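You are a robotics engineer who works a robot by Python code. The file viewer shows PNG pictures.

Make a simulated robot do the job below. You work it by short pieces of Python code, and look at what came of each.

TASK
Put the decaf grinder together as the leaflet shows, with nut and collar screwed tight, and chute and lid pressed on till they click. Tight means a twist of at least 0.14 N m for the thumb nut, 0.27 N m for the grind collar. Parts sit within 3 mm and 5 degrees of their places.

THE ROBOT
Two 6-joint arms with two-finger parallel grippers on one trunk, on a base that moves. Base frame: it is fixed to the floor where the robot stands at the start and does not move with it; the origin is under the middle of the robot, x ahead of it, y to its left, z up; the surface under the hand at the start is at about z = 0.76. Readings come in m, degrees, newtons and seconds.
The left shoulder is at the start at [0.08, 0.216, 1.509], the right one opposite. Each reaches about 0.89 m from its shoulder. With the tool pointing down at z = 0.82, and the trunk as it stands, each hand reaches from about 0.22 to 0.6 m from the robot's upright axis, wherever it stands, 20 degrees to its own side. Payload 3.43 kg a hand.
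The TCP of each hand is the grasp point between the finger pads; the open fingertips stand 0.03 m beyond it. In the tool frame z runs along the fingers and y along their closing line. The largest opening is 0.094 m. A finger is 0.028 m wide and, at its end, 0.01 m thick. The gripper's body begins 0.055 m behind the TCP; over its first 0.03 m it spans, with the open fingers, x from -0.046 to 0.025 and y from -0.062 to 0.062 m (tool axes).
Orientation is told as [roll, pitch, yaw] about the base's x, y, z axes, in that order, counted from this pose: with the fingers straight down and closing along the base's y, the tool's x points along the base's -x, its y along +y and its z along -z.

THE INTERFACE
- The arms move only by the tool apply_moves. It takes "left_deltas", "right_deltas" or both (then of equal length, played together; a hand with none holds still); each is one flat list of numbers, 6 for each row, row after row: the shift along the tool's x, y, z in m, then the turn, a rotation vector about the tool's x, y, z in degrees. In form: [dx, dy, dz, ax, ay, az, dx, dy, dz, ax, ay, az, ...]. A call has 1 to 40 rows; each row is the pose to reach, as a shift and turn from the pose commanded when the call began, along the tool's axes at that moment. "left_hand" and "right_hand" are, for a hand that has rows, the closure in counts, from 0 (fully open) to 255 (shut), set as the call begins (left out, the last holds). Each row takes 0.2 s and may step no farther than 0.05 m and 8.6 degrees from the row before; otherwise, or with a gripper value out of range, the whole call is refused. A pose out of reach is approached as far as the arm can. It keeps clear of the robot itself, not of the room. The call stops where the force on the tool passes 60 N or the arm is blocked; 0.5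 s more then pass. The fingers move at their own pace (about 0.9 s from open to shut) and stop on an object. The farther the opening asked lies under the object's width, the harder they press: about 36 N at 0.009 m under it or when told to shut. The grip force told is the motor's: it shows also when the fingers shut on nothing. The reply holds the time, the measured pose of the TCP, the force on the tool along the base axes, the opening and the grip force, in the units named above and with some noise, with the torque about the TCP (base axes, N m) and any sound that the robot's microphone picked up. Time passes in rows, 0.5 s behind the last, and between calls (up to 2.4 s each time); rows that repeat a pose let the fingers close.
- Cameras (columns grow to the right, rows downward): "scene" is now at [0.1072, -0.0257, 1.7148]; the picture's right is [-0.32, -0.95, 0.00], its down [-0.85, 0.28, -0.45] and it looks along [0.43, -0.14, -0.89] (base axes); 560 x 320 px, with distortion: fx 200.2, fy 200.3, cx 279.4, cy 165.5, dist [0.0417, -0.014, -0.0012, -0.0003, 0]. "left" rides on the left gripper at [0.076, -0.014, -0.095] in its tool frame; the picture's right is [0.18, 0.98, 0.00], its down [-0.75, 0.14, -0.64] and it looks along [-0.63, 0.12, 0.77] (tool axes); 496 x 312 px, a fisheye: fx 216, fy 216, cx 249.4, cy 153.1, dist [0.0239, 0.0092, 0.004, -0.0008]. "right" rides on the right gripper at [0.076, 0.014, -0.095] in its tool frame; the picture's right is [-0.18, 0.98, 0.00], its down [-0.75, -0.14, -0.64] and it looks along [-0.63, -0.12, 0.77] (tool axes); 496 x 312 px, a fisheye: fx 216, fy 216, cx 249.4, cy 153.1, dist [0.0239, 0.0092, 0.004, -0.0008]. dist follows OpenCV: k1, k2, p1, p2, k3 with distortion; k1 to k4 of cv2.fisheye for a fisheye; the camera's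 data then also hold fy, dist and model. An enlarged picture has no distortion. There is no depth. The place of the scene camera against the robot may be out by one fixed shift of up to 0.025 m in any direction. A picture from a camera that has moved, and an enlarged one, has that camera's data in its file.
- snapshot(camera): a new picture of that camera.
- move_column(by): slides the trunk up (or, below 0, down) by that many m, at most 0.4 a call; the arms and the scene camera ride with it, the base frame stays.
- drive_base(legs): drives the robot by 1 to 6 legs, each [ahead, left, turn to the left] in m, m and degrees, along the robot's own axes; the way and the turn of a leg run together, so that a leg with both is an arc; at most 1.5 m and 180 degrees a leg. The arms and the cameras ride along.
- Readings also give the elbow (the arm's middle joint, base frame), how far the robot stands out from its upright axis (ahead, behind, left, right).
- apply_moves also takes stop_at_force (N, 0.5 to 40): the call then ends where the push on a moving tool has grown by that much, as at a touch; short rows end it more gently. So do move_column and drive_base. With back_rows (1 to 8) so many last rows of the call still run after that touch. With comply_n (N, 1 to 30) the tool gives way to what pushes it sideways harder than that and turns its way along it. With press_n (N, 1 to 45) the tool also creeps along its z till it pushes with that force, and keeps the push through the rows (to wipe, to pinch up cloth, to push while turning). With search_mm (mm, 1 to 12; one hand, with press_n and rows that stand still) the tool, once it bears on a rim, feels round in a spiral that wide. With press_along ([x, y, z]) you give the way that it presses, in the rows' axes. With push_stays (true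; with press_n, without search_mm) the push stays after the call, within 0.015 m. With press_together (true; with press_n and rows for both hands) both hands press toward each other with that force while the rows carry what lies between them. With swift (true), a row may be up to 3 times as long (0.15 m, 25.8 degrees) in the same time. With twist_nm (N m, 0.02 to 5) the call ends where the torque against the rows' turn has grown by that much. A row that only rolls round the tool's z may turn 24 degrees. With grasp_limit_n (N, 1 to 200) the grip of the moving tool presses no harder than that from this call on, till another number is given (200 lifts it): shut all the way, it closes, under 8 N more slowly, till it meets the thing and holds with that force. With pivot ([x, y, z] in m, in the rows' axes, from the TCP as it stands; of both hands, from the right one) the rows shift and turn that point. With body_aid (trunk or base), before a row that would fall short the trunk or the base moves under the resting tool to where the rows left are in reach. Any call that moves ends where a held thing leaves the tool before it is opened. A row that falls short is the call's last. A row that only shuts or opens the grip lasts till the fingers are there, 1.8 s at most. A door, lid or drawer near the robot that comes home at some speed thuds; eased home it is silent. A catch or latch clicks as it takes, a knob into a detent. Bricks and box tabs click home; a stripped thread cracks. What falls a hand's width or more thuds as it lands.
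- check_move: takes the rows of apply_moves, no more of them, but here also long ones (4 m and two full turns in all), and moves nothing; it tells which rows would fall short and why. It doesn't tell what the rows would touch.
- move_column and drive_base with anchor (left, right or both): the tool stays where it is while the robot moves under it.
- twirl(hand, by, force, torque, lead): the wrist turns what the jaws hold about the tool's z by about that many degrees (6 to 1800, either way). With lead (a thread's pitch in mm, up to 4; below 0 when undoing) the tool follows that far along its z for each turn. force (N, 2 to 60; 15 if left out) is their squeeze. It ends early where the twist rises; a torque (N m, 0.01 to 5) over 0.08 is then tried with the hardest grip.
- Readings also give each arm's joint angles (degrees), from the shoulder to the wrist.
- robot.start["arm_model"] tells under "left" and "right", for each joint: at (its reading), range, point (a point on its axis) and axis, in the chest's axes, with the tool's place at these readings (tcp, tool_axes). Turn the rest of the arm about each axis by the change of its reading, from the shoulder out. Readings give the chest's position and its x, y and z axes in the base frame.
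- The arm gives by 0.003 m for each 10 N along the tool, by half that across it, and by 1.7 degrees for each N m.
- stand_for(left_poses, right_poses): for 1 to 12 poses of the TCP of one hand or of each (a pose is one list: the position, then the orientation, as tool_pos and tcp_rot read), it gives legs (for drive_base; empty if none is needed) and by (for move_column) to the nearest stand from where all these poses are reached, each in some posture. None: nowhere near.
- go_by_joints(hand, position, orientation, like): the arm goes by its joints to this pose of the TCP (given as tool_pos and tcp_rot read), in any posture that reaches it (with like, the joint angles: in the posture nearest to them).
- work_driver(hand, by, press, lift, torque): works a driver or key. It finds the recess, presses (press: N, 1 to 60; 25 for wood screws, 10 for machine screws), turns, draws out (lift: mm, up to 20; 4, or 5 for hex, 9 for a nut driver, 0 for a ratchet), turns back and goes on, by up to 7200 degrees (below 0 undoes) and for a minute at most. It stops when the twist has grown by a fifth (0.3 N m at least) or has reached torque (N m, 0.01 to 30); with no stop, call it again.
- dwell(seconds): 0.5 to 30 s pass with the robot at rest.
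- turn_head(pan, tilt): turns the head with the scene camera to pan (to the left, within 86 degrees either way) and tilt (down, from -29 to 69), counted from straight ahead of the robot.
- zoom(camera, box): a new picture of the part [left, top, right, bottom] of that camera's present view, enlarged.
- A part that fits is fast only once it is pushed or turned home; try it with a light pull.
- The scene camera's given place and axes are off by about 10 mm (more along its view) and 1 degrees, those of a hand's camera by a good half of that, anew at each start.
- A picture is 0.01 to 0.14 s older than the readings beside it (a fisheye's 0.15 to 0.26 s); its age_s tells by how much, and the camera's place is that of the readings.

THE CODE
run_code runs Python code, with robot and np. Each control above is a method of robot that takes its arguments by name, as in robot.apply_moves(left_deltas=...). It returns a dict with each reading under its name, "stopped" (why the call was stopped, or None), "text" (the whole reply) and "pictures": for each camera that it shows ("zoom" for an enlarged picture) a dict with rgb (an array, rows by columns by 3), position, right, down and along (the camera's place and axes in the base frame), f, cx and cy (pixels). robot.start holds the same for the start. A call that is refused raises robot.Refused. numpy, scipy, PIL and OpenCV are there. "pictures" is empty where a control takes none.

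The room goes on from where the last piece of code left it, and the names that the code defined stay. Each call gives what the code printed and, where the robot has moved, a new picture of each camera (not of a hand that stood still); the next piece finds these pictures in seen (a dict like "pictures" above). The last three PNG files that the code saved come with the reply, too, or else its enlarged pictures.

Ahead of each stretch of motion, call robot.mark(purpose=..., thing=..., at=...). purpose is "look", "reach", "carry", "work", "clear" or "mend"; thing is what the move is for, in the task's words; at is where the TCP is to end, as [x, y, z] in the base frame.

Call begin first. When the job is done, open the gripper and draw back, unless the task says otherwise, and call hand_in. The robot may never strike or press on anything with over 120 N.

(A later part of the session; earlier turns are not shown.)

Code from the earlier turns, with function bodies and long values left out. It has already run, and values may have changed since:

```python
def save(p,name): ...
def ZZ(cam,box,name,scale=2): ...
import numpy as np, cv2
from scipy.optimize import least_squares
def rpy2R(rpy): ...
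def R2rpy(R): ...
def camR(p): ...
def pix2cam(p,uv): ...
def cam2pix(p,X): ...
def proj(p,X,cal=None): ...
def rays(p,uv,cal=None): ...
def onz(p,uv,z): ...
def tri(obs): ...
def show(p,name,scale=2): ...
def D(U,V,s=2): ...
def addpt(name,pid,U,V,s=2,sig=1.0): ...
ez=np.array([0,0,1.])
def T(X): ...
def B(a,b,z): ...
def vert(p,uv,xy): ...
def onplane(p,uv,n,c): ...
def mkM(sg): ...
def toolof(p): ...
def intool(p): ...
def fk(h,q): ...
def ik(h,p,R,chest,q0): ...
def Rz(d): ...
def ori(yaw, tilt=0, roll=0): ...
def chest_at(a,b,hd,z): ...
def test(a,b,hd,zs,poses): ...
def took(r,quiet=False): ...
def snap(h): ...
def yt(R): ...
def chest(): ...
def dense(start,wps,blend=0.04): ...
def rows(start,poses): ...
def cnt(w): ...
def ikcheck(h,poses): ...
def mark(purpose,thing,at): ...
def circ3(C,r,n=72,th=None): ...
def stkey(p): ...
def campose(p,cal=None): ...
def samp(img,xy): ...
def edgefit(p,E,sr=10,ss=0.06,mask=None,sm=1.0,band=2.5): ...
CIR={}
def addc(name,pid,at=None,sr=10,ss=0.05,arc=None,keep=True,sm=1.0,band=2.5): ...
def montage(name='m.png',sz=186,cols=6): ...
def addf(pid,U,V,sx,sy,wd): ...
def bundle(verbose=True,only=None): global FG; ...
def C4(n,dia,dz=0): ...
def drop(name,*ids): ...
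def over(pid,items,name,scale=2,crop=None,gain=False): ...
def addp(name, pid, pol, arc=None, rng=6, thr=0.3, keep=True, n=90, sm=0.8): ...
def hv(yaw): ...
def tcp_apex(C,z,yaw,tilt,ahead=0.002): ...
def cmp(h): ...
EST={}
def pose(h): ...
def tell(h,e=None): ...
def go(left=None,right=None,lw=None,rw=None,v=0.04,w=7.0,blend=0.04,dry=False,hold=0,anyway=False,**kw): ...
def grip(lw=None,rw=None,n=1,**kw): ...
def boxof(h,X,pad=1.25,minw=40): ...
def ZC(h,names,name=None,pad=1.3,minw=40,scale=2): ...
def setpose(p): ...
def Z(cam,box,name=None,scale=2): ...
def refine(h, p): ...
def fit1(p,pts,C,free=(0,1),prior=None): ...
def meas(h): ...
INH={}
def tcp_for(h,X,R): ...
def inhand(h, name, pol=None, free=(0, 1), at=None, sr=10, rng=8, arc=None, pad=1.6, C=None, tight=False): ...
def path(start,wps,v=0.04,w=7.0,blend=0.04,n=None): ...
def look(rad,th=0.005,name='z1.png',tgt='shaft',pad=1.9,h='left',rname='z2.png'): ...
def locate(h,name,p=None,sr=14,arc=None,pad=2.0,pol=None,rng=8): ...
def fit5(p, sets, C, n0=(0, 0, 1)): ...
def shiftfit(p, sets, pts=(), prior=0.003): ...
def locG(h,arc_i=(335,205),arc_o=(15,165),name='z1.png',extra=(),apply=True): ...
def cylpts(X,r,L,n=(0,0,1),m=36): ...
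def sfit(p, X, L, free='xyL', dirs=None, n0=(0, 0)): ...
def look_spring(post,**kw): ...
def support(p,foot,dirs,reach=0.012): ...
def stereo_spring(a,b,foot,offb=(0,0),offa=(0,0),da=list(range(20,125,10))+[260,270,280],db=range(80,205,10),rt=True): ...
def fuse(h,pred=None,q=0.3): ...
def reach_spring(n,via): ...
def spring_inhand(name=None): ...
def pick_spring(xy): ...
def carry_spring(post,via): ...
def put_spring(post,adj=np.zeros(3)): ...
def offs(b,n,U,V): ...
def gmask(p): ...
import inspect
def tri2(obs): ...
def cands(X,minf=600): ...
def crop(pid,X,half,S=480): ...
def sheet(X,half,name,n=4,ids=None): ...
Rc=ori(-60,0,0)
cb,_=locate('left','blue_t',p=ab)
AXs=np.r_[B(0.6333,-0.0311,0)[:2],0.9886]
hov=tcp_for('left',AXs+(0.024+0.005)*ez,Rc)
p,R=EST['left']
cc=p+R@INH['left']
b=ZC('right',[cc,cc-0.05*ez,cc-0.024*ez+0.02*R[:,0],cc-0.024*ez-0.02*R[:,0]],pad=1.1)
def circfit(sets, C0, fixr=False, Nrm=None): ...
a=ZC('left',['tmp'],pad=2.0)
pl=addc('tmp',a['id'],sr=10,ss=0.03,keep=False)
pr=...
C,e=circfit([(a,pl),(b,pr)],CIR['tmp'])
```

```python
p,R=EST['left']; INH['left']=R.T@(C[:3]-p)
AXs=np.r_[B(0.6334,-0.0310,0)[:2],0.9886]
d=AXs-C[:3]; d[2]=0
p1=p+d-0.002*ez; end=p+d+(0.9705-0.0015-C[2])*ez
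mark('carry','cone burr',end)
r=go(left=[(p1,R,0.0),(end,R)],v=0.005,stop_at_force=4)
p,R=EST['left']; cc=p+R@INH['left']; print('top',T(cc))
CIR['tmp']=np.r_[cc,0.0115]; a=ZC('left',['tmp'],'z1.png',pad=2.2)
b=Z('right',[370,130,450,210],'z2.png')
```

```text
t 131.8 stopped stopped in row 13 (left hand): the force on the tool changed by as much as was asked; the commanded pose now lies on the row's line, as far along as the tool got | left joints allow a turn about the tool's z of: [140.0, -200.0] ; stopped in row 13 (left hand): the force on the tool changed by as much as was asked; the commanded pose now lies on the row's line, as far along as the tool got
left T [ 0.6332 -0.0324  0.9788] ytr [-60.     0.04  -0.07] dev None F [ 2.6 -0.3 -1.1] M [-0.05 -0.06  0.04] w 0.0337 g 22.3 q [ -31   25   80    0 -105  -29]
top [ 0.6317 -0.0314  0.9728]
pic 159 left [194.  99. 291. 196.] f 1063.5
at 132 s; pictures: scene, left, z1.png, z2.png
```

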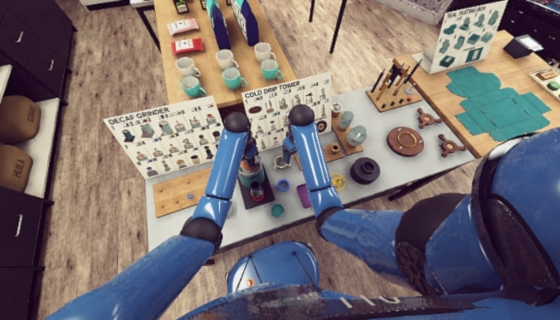

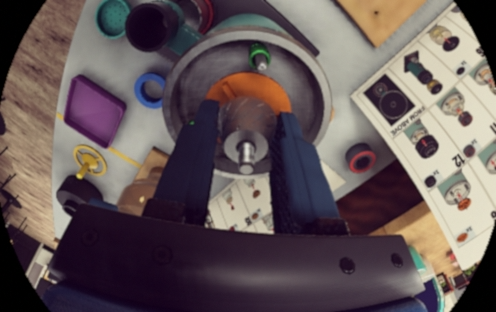

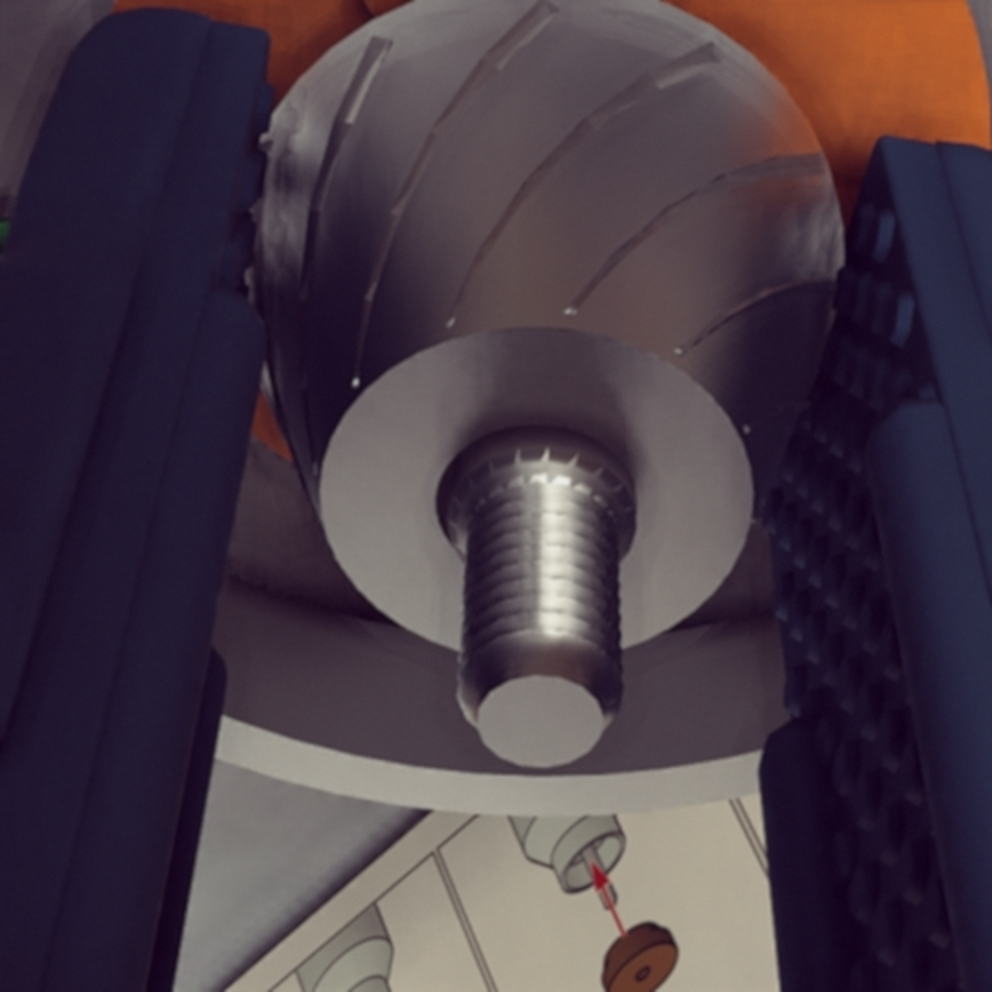

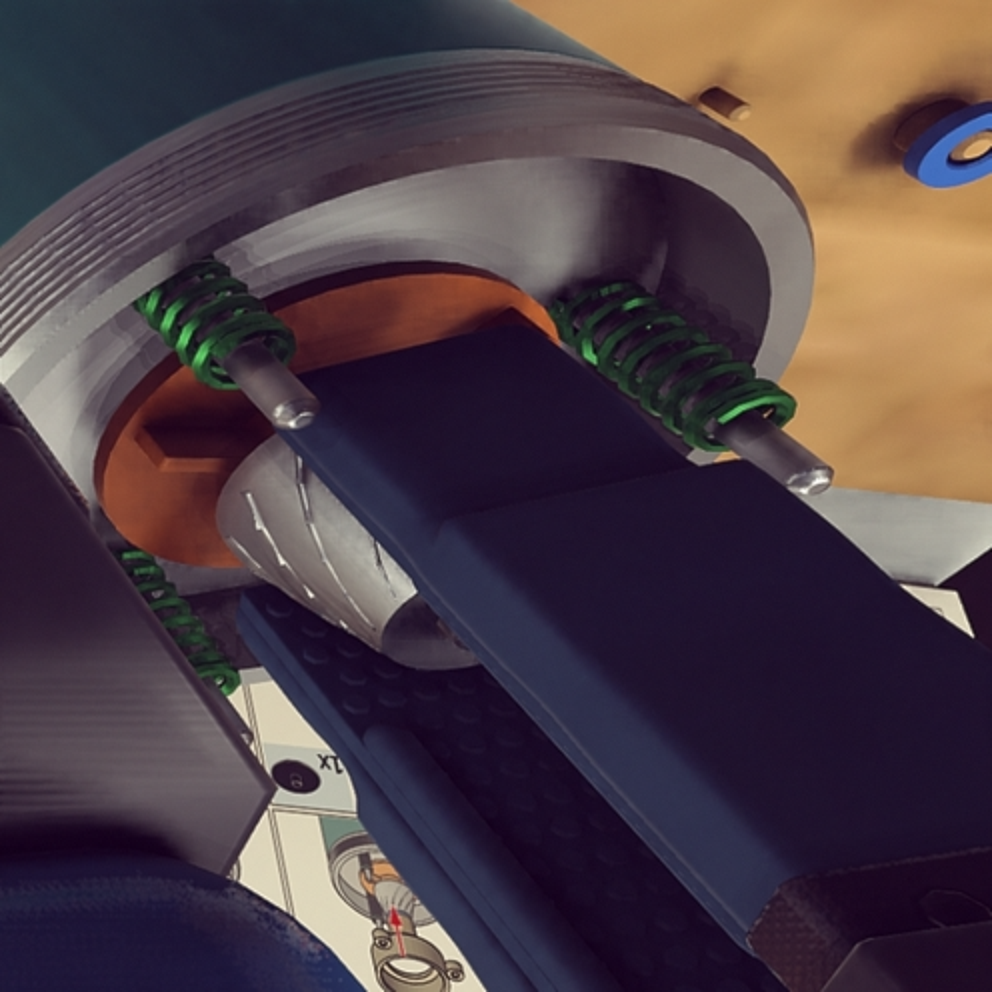

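```python
p,R=EST['left']
mark('clear','cone burr',p+0.047*ez)
grip(lw=0.044,n=1,grasp_limit_n=200)
p,R=EST['left']
CIR['tmp']=np.r_[AXs[:2],0.9708,0.0115]; a=ZC('left',['tmp'],'z1.png',pad=2.2)
CIR['blue_t'][:3]=cb[:3]
hov=np.r_[cb[:2],0.809+0.035]
wp=[(p+0.047*ez,Rc,0.006),(B(0.665,0.10,1.025),Rc,0.05),(hov+0.05*ez,Rc,0.03),(hov,Rc)]
mark('reach','blue washer',hov)
r=go(left=wp,hold=2)
a=ZC('left',['blue_t'],'z1.png',pad=2.6); c,c2=locate('left','blue_t',p=a)
b=Z('right',[370,130,450,210],'z2.png')
```

```text
t 132.6 stopped None | left joints allow a turn about the tool's z of: [140.0, -200.0]
left T [ 0.6332 -0.0323  0.9788] ytr [-60.01   0.05  -0.01] dev [0.9 1.6 0.2] F [ 0.4 -0.2 -0.2] M [-0.02  0.01  0.02] w 0.0439 g 0.1 q [ -31   25   80    0 -105  -29]
pic 161 left [195.  99. 290. 194.] f 1087.7
t 135.9 stopped None | left joints allow a turn about the tool's z of: [100.0, -230.0]
left T [0.6321 0.2583 0.8431] ytr [-59.97  -0.01  -0.  ] dev [ 1.2  1.  -2.2] F [-1.2  0.1 -0.6] M [-0.   -0.03  0.03] w 0.0439 g 0.1 q [  4  13  73   0 -86 -64]
pic 162 left [201.  64. 284. 147.] f 1196.7
blue_t seen at [0.6303 0.2565 0.7844] 0.56 z free [0.63   0.2569 0.7853] 0.13 n 72
at 136 s; pictures: scene, left, z1.png, z2.png
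```

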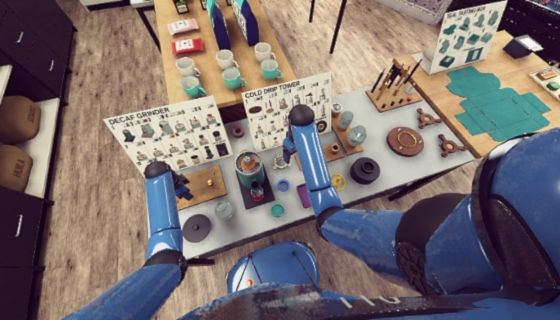

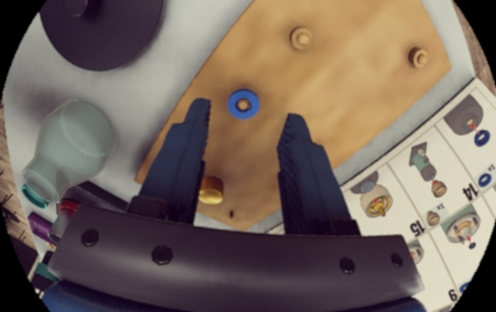

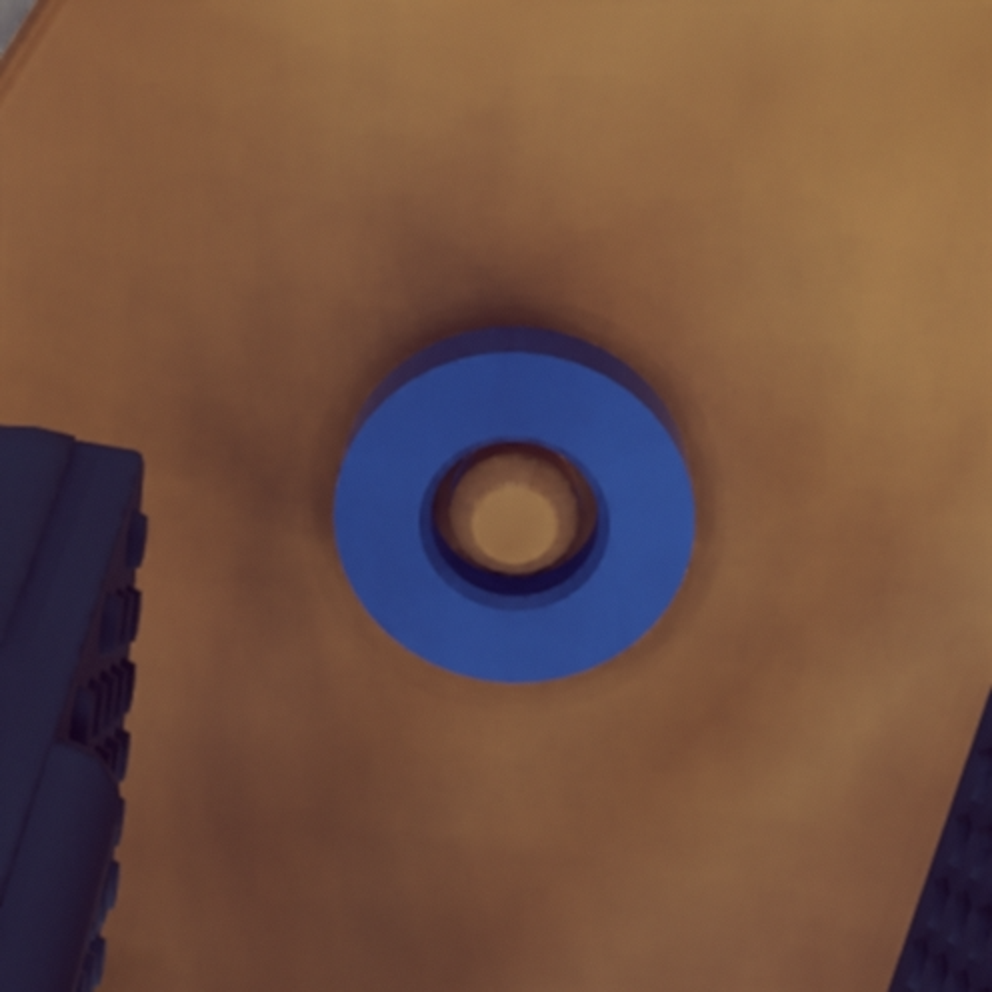

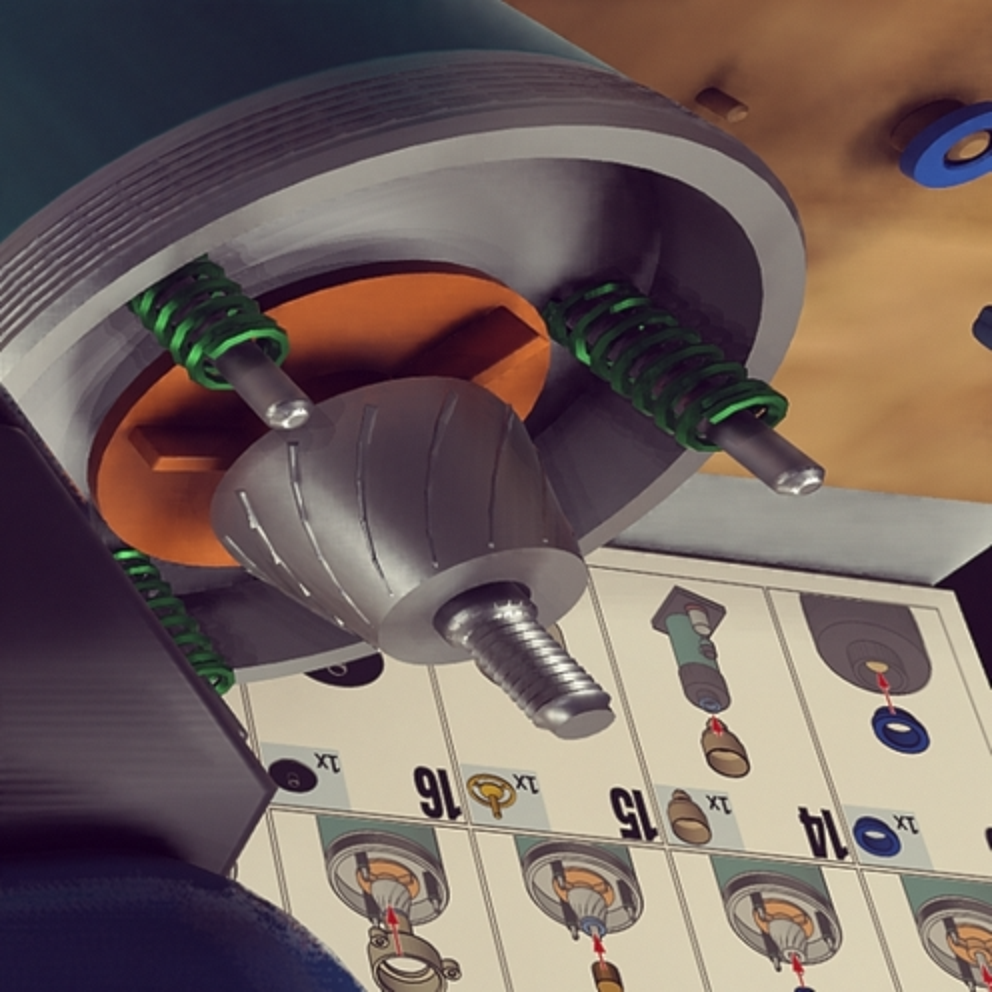

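```python
g=np.r_[c2[:2],c2[2]-0.0048+0.03]
mark('reach','blue washer',g)
r=go(left=[(g+0.012*ez,Rc,0.004),(g,Rc)],lw=0.030,v=0.02)
grip(lw=0.0,n=2,grasp_limit_n=10)
CIR['blue_t'][:3]=c2[:3]
ih,a=inhand('left','blue_t',pad=2.2); INH['left']=ih
over(a['id'],[circ3(CIR['tmp'],CIR['tmp'][3])],'z1.png')
```

```text
t 137.1 stopped None | left joints allow a turn about the tool's z of: [100.0, -230.0]
left T [0.6301 0.2568 0.8105] ytr [-59.99   0.01   0.02] dev [ 0.5 -0.1  0.2] F [0.3 0.2 0.3] M [0.01 0.01 0.03] w 0.0299 g 0.1 q [  4  14  66   0 -80 -64]
t 138.7 stopped None | left joints allow a turn about the tool's z of: [100.0, -230.0]
left T [0.6301 0.2568 0.8105] ytr [-60.02   0.03   0.09] dev [ 0.8 -0.5  0.3] F [ 1.5 -0.4  0.6] M [ 0.03 -0.05  0.  ] w 0.0211 g 10.3 q [  4  14  66   0 -80 -64]
pic 164 left [200.  85. 286. 171.] f 1191.7
blue_t in tool [ 0.0007 -0.0005  0.0252] 0.4 free z [ 0.0005 -0.0005  0.0255] 0.29
at 139 s; pictures: scene, left, z1.png
```

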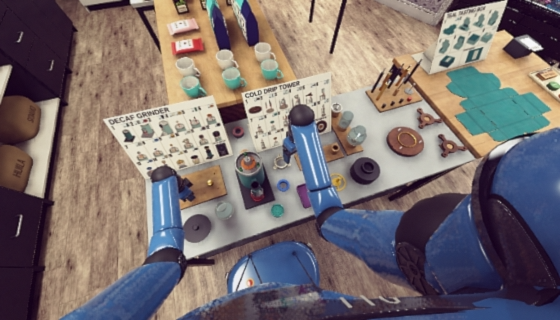

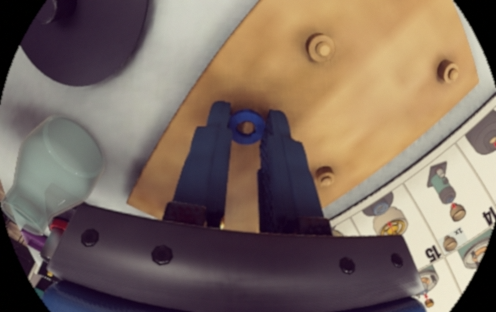

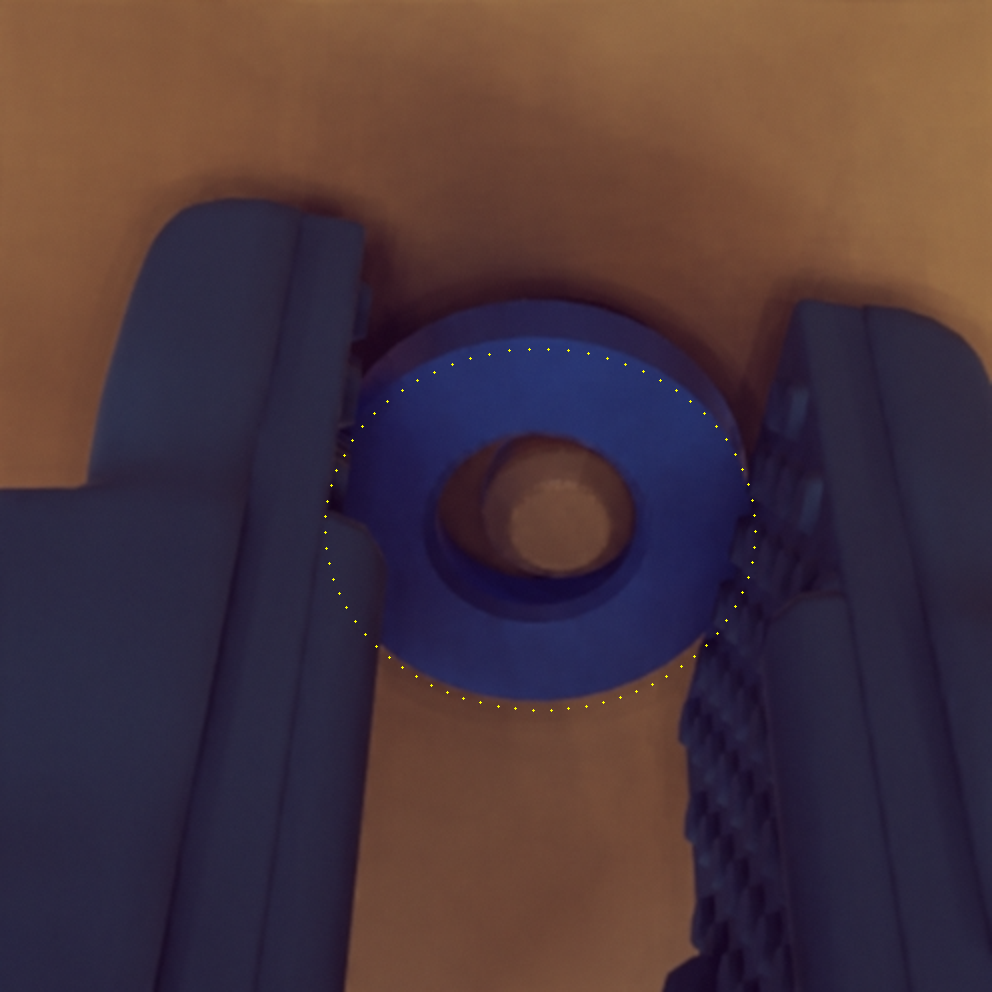

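```python
INH['left']=np.array([0.0007,-0.0005,0.0253])
p,R=EST['left']
hov=tcp_for('left',AXs+(0.0035+0.006)*ez,Rc); print(T(hov))
mark('carry','blue washer',hov)
r=go(left=[(p+0.07*ez,Rc,0.03),(B(0.668,0.09,1.025),Rc,0.04),(hov+0.003*ez,Rc,0.003),(hov,Rc)],hold=2)
g=locG('left',arc_i=(335,205),arc_o=(15,165),name='z1.png')
p,R=EST['left']; cc=p+R@INH['left']
CIR['tmp']=np.r_[cc,CIR['blue_t'][3]]; a=ZC('left',['tmp'],'z2.png',pad=2.0)
b=ZC('right',[cc+0.01*ez,cc-0.035*ez,cc+0.02*R[:,0],cc-0.02*R[:,0]],pad=1.1)
over(b['id'],[circ3(cc,CIR['blue_t'][3]),circ3(AXs-0.0151*ez,0.005),circ3(AXs,0.003)],'z3.png'); print(CIR['blue_t'])
```

```text
[ 0.6342 -0.0314  1.0234]
t 141.8 stopped None | left joints allow a turn about the tool's z of: [140.0, -200.0]
left T [ 0.6345 -0.0318  1.0239] ytr [-60.01  -0.04  -0.19] dev [ 0.9 -1.   1.2] F [ 0.2 -0.1 -0.6] M [-0.01  0.05 -0.02] w 0.0211 g 10.2 q [ -31   27   86    0 -113  -29]
pic 165 left [173.  10. 319. 156.] f 606.7
hand is off by [0.17 0.02 0.19] rms 0.15 [43, 33]
part [ 0.6338 -0.0314  0.9988] axis [ 0.6334 -0.0311  0.9886]
pic 166 left [205.  88. 283. 166.] f 1319.6
pic 167 right [407. 178. 447. 218.] f 1216.9
[0.6721 0.1062 0.7853 0.0116]
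at 142 s; pictures: scene, left, z1.png, z2.png, z3.png
```

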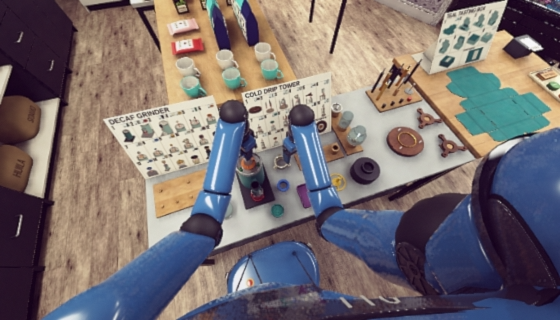

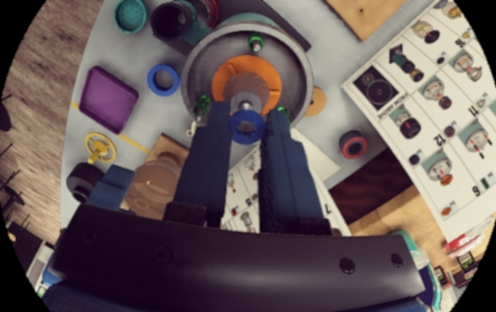

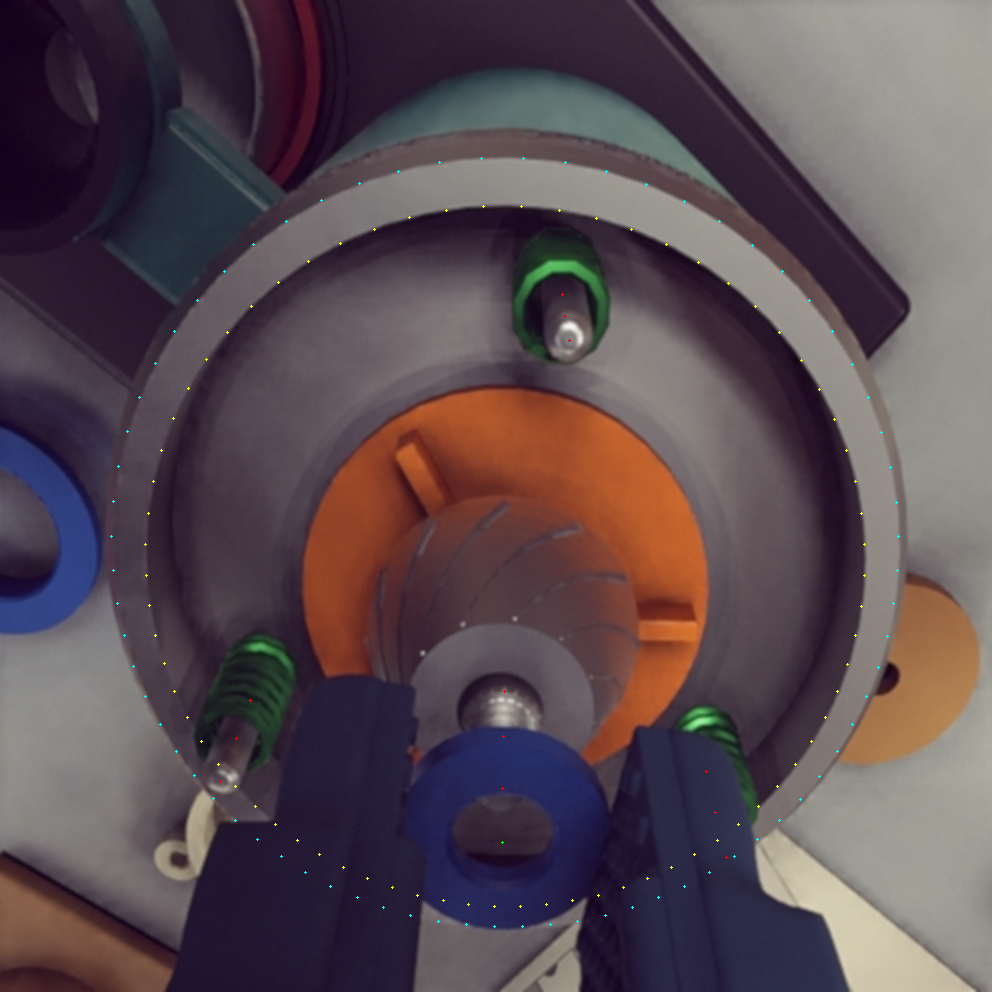

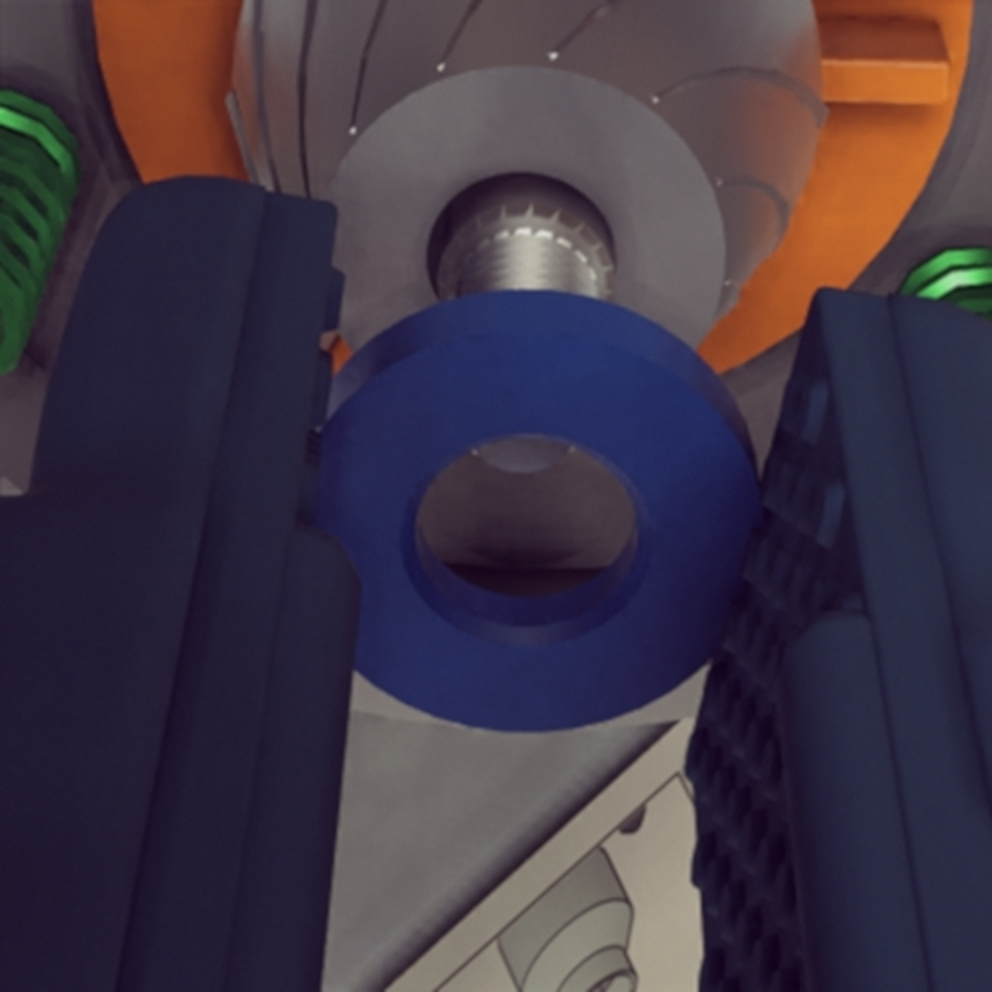

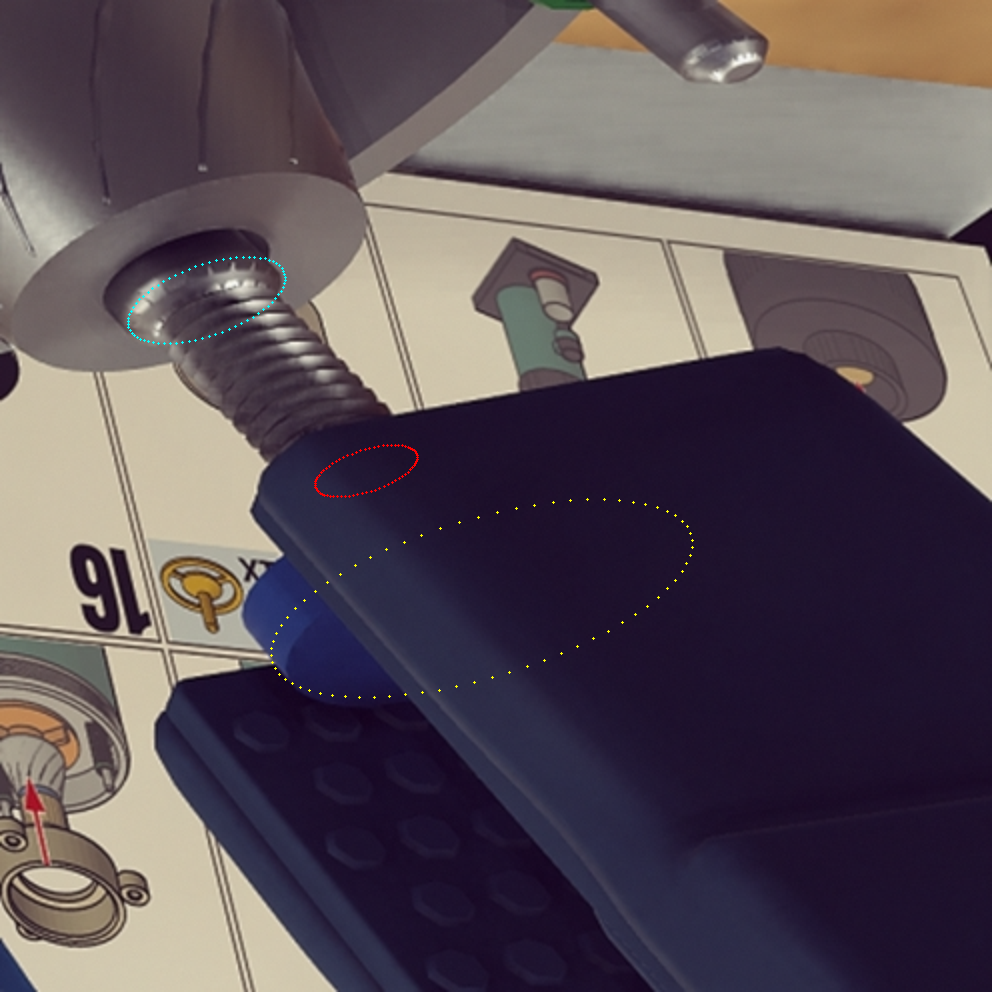

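```python
INH['left']=np.array([0.0014,-0.0006,0.0244])
p,R=EST['left']; cc=p+R@INH['left']; d=AXs-cc; d[2]=0; print(T(d))
p1=p+d-0.002*ez; end=p+d+(0.9742-cc[2])*ez
mark('carry','blue washer',end)
r=go(left=[(p1,R,0.0),(end,R)],v=0.005,stop_at_force=3)
p,R=EST['left']; cc=p+R@INH['left']; print('top',T(cc))
CIR['tmp']=np.r_[cc,0.0115]; a=ZC('left',['tmp'],'z1.png',pad=2.2)
b=Z('right',[385,150,445,210],'z2.png')
```

```text
[ 0.     -0.0001  0.    ]
t 143.7 stopped stopped in row 7 (left hand): the force on the tool changed by as much as was asked; the commanded pose now lies on the row's line, as far along as the tool got | left joints allow a turn about the tool's z of: [140.0, -200.0] ; stopped in row 7 (left hand): the force on the tool changed by as much as was asked; the commanded pose now lies on the row's line, as far along as the tool got
left T [ 0.6335 -0.031   1.0025] ytr [-60.08  -0.03  -0.51] dev None F [ 0.  -0.2  0.5] M [-0.01  0.01  0.  ] w 0.0211 g 10.1 q [ -31   26   83    0 -109  -29]
top [ 0.6321 -0.0302  0.9781]
pic 168 left [200.  86. 286. 171.] f 1191.7
at 144 s; pictures: scene, left, z1.png, z2.png
```

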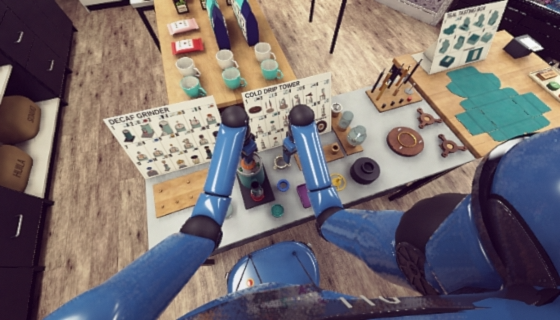

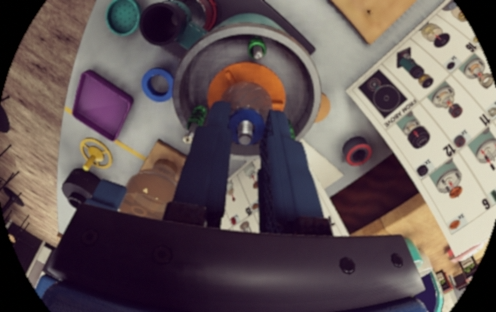

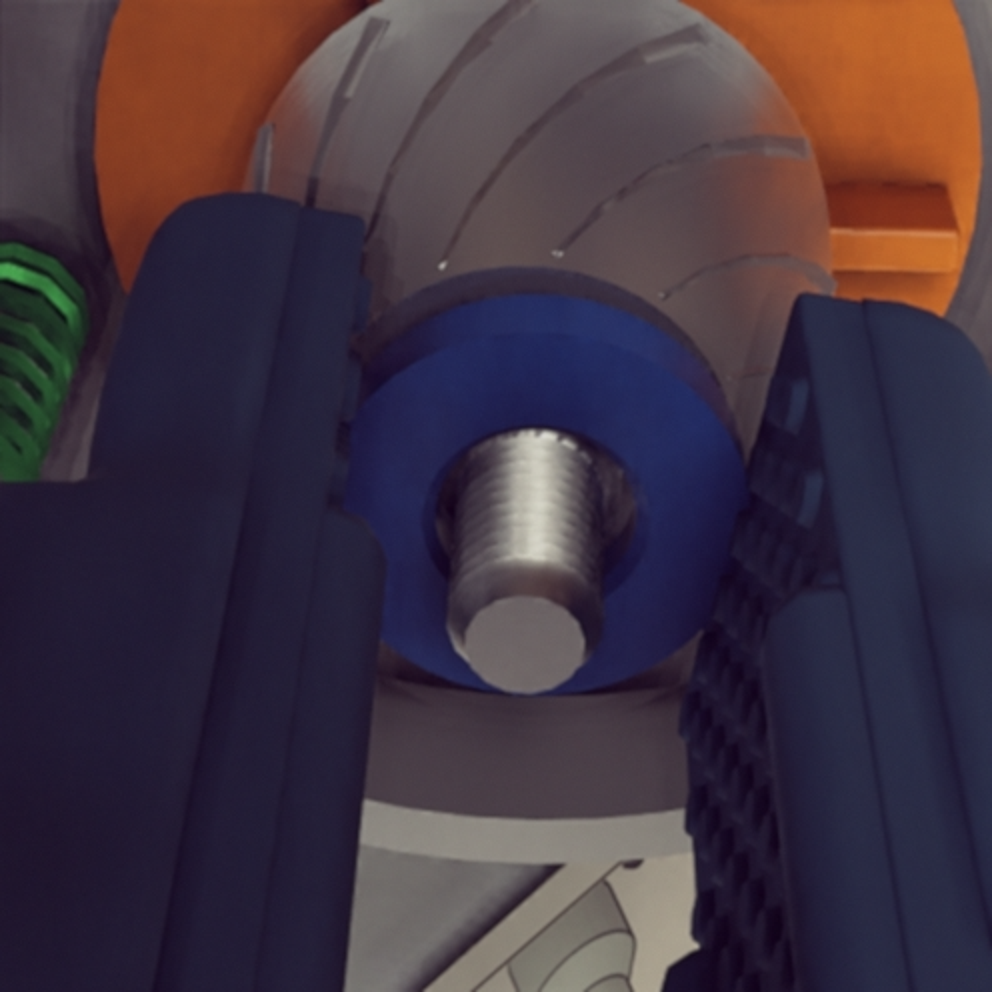

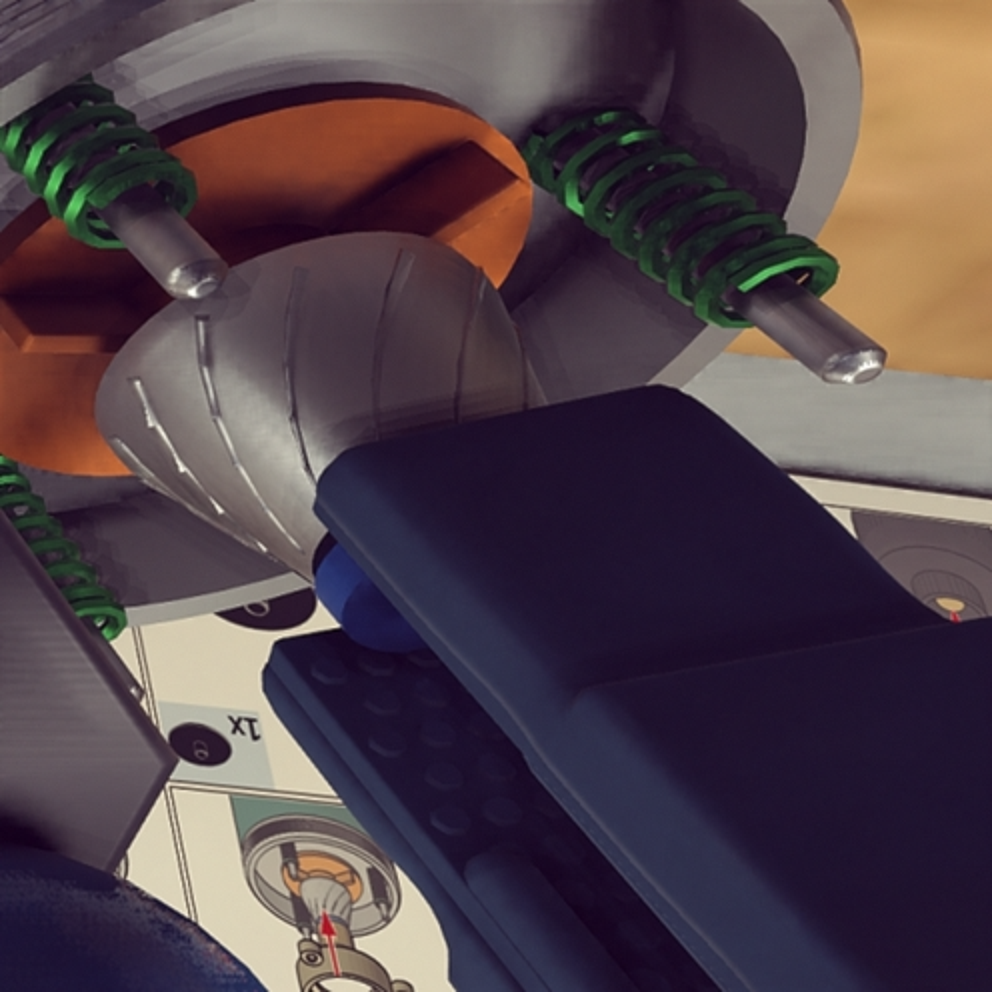

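```python
p,R=EST['left']
dr=np.array(a['right']); dr[2]=0; dr/=np.linalg.norm(dr)
p1=p-0.00055*dr
mark('carry','blue washer',p1-0.003*ez)
r=go(left=[(p1+0.0002*ez,R,0.0),(p1-0.003*ez,R)],v=0.0015,stop_at_force=3)
mark('clear','blue washer',EST['left'][0])
grip(lw=0.034,n=2,grasp_limit_n=200)
p,R=EST['left']; cc=p+R@INH['left']; print('top',T(cc))
CIR['tmp']=np.r_[cc,0.0115]; a=ZC('left',['tmp'],'z1.png',pad=2.2)
b=Z('right',[385,150,445,210],'z2.png')
```

```text
t 145.1 stopped stopped in row 4 (left hand): the force on the tool changed by as much as was asked; the commanded pose now lies on the row's line, as far along as the tool got | left joints allow a turn about the tool's z of: [140.0, -200.0] ; stopped in row 4 (left hand): the force on the tool changed by as much as was asked; the commanded pose now lies on the row's line, as far along as the tool got
left T [ 0.6348 -0.0326  1.0008] ytr [-60.07   0.04  -0.52] dev None F [-0.2 -0.3  1. ] M [ 0.01  0.02 -0.03] w 0.0211 g 10.2 q [ -31   26   83    0 -109  -29]
t 146.1 stopped None | left joints allow a turn about the tool's z of: [140.0, -200.0]
left T [ 0.6348 -0.0326  1.0008] ytr [-60.07   0.04  -0.52] dev [ 0.2 -0.  -0.3] F [-0.3  0.2  0.3] M [-0.01  0.01  0.  ] w 0.0339 g 0.1 q [ -31   26   83    0 -109  -29]
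top [ 0.6334 -0.0318  0.9764]
pic 170 left [200.  85. 286. 171.] f 1191.7
at 146 s; pictures: scene, left, z1.png, z2.png
```

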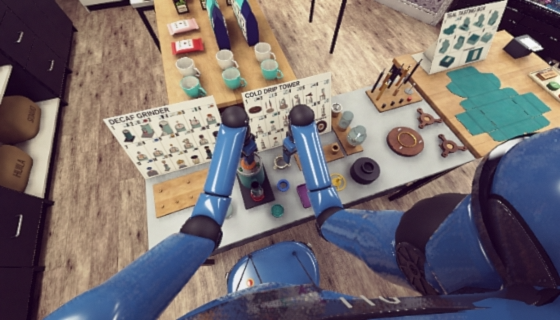

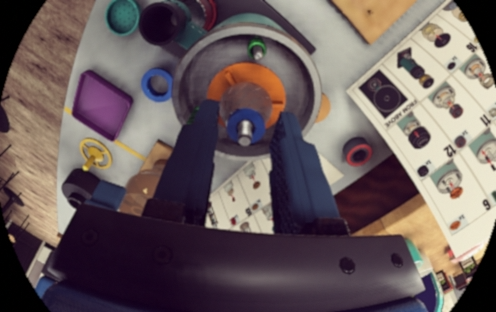

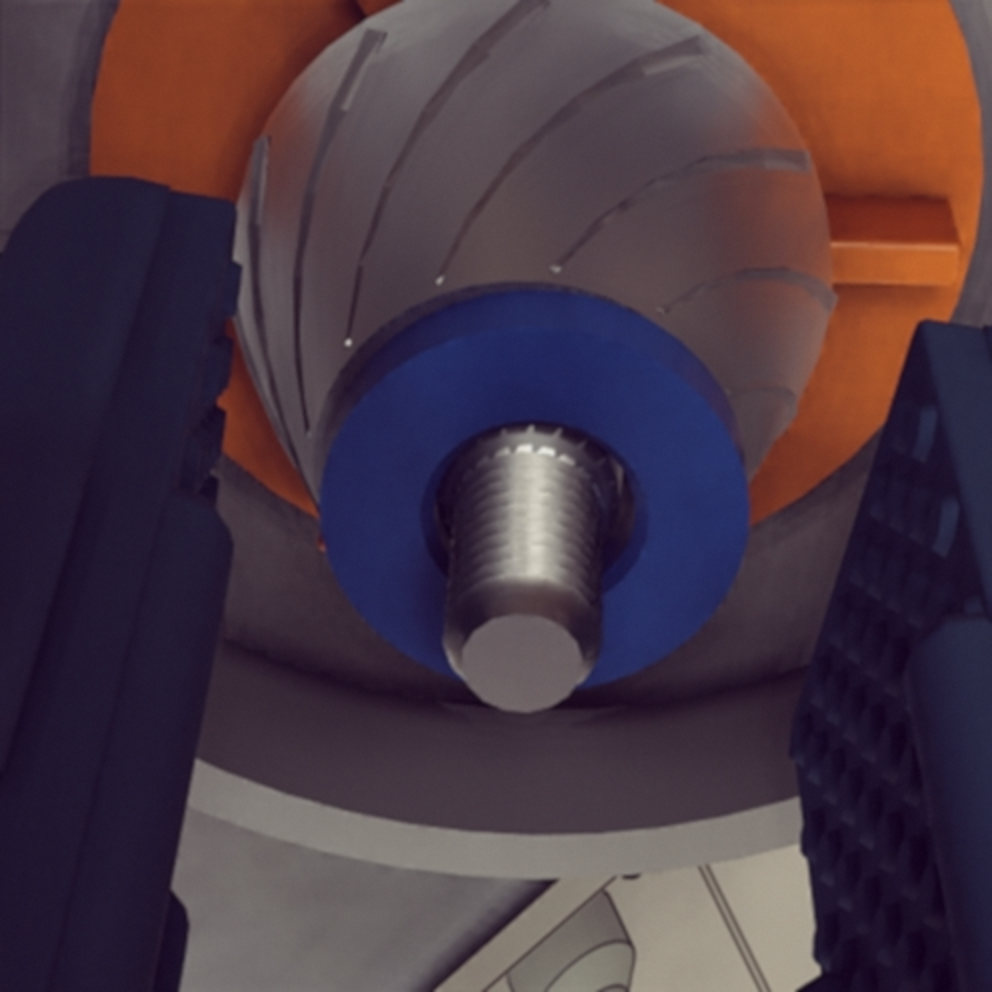

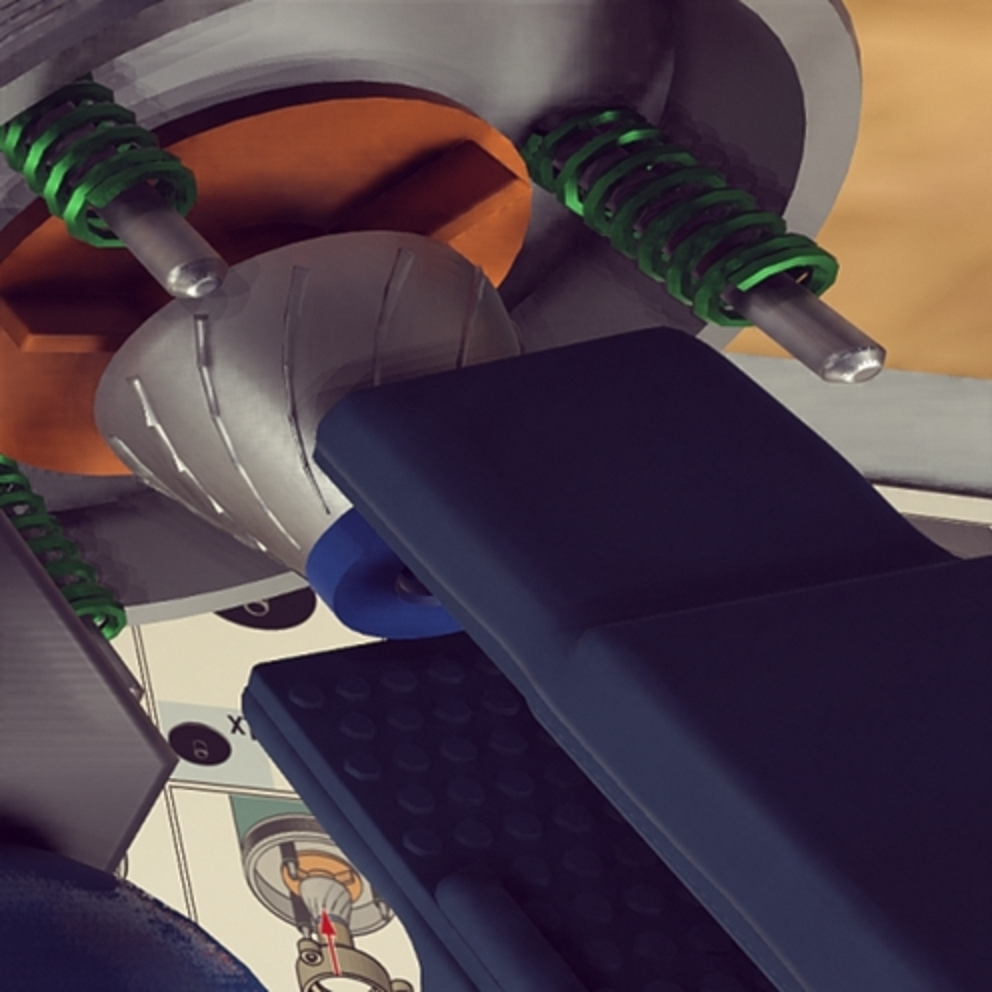

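```python
p,R=EST['left']
mark('clear','blue washer',p+0.024*ez)
nut=B(0.668,0.162,0.791)
hov=np.r_[nut[:2],0.845]
wp=[(p+0.0245*ez,Rc,0.004),(B(0.668,0.09,1.022),Rc,0.04),(np.r_[hov[:2],0.93],Rc,0.04),(hov,Rc)]
mark('reach','thumb nut',hov)
r=go(left=wp,hold=2)
CIR['nut_t']=np.r_[nut,0.012]
a=ZC('left',['nut_t'],'z1.png',pad=2.6)
b=Z('right',[385,150,445,210],'z2.png')
```

```text
t 149.0 stopped None | left joints allow a turn about the tool's z of: [120.0, -220.0]
left T [0.6683 0.1622 0.8456] ytr [-59.99   0.02   0.07] dev [0.7 0.5 1.6] F [-0.2  0.1  0.2] M [ 0.   -0.02  0.03] w 0.0339 g 0.0 q [ -8  20  64   0 -84 -52]
pic 172 left [199.  63. 287. 150.] f 1135.1
at 149 s; pictures: scene, left, z1.png, z2.png
```

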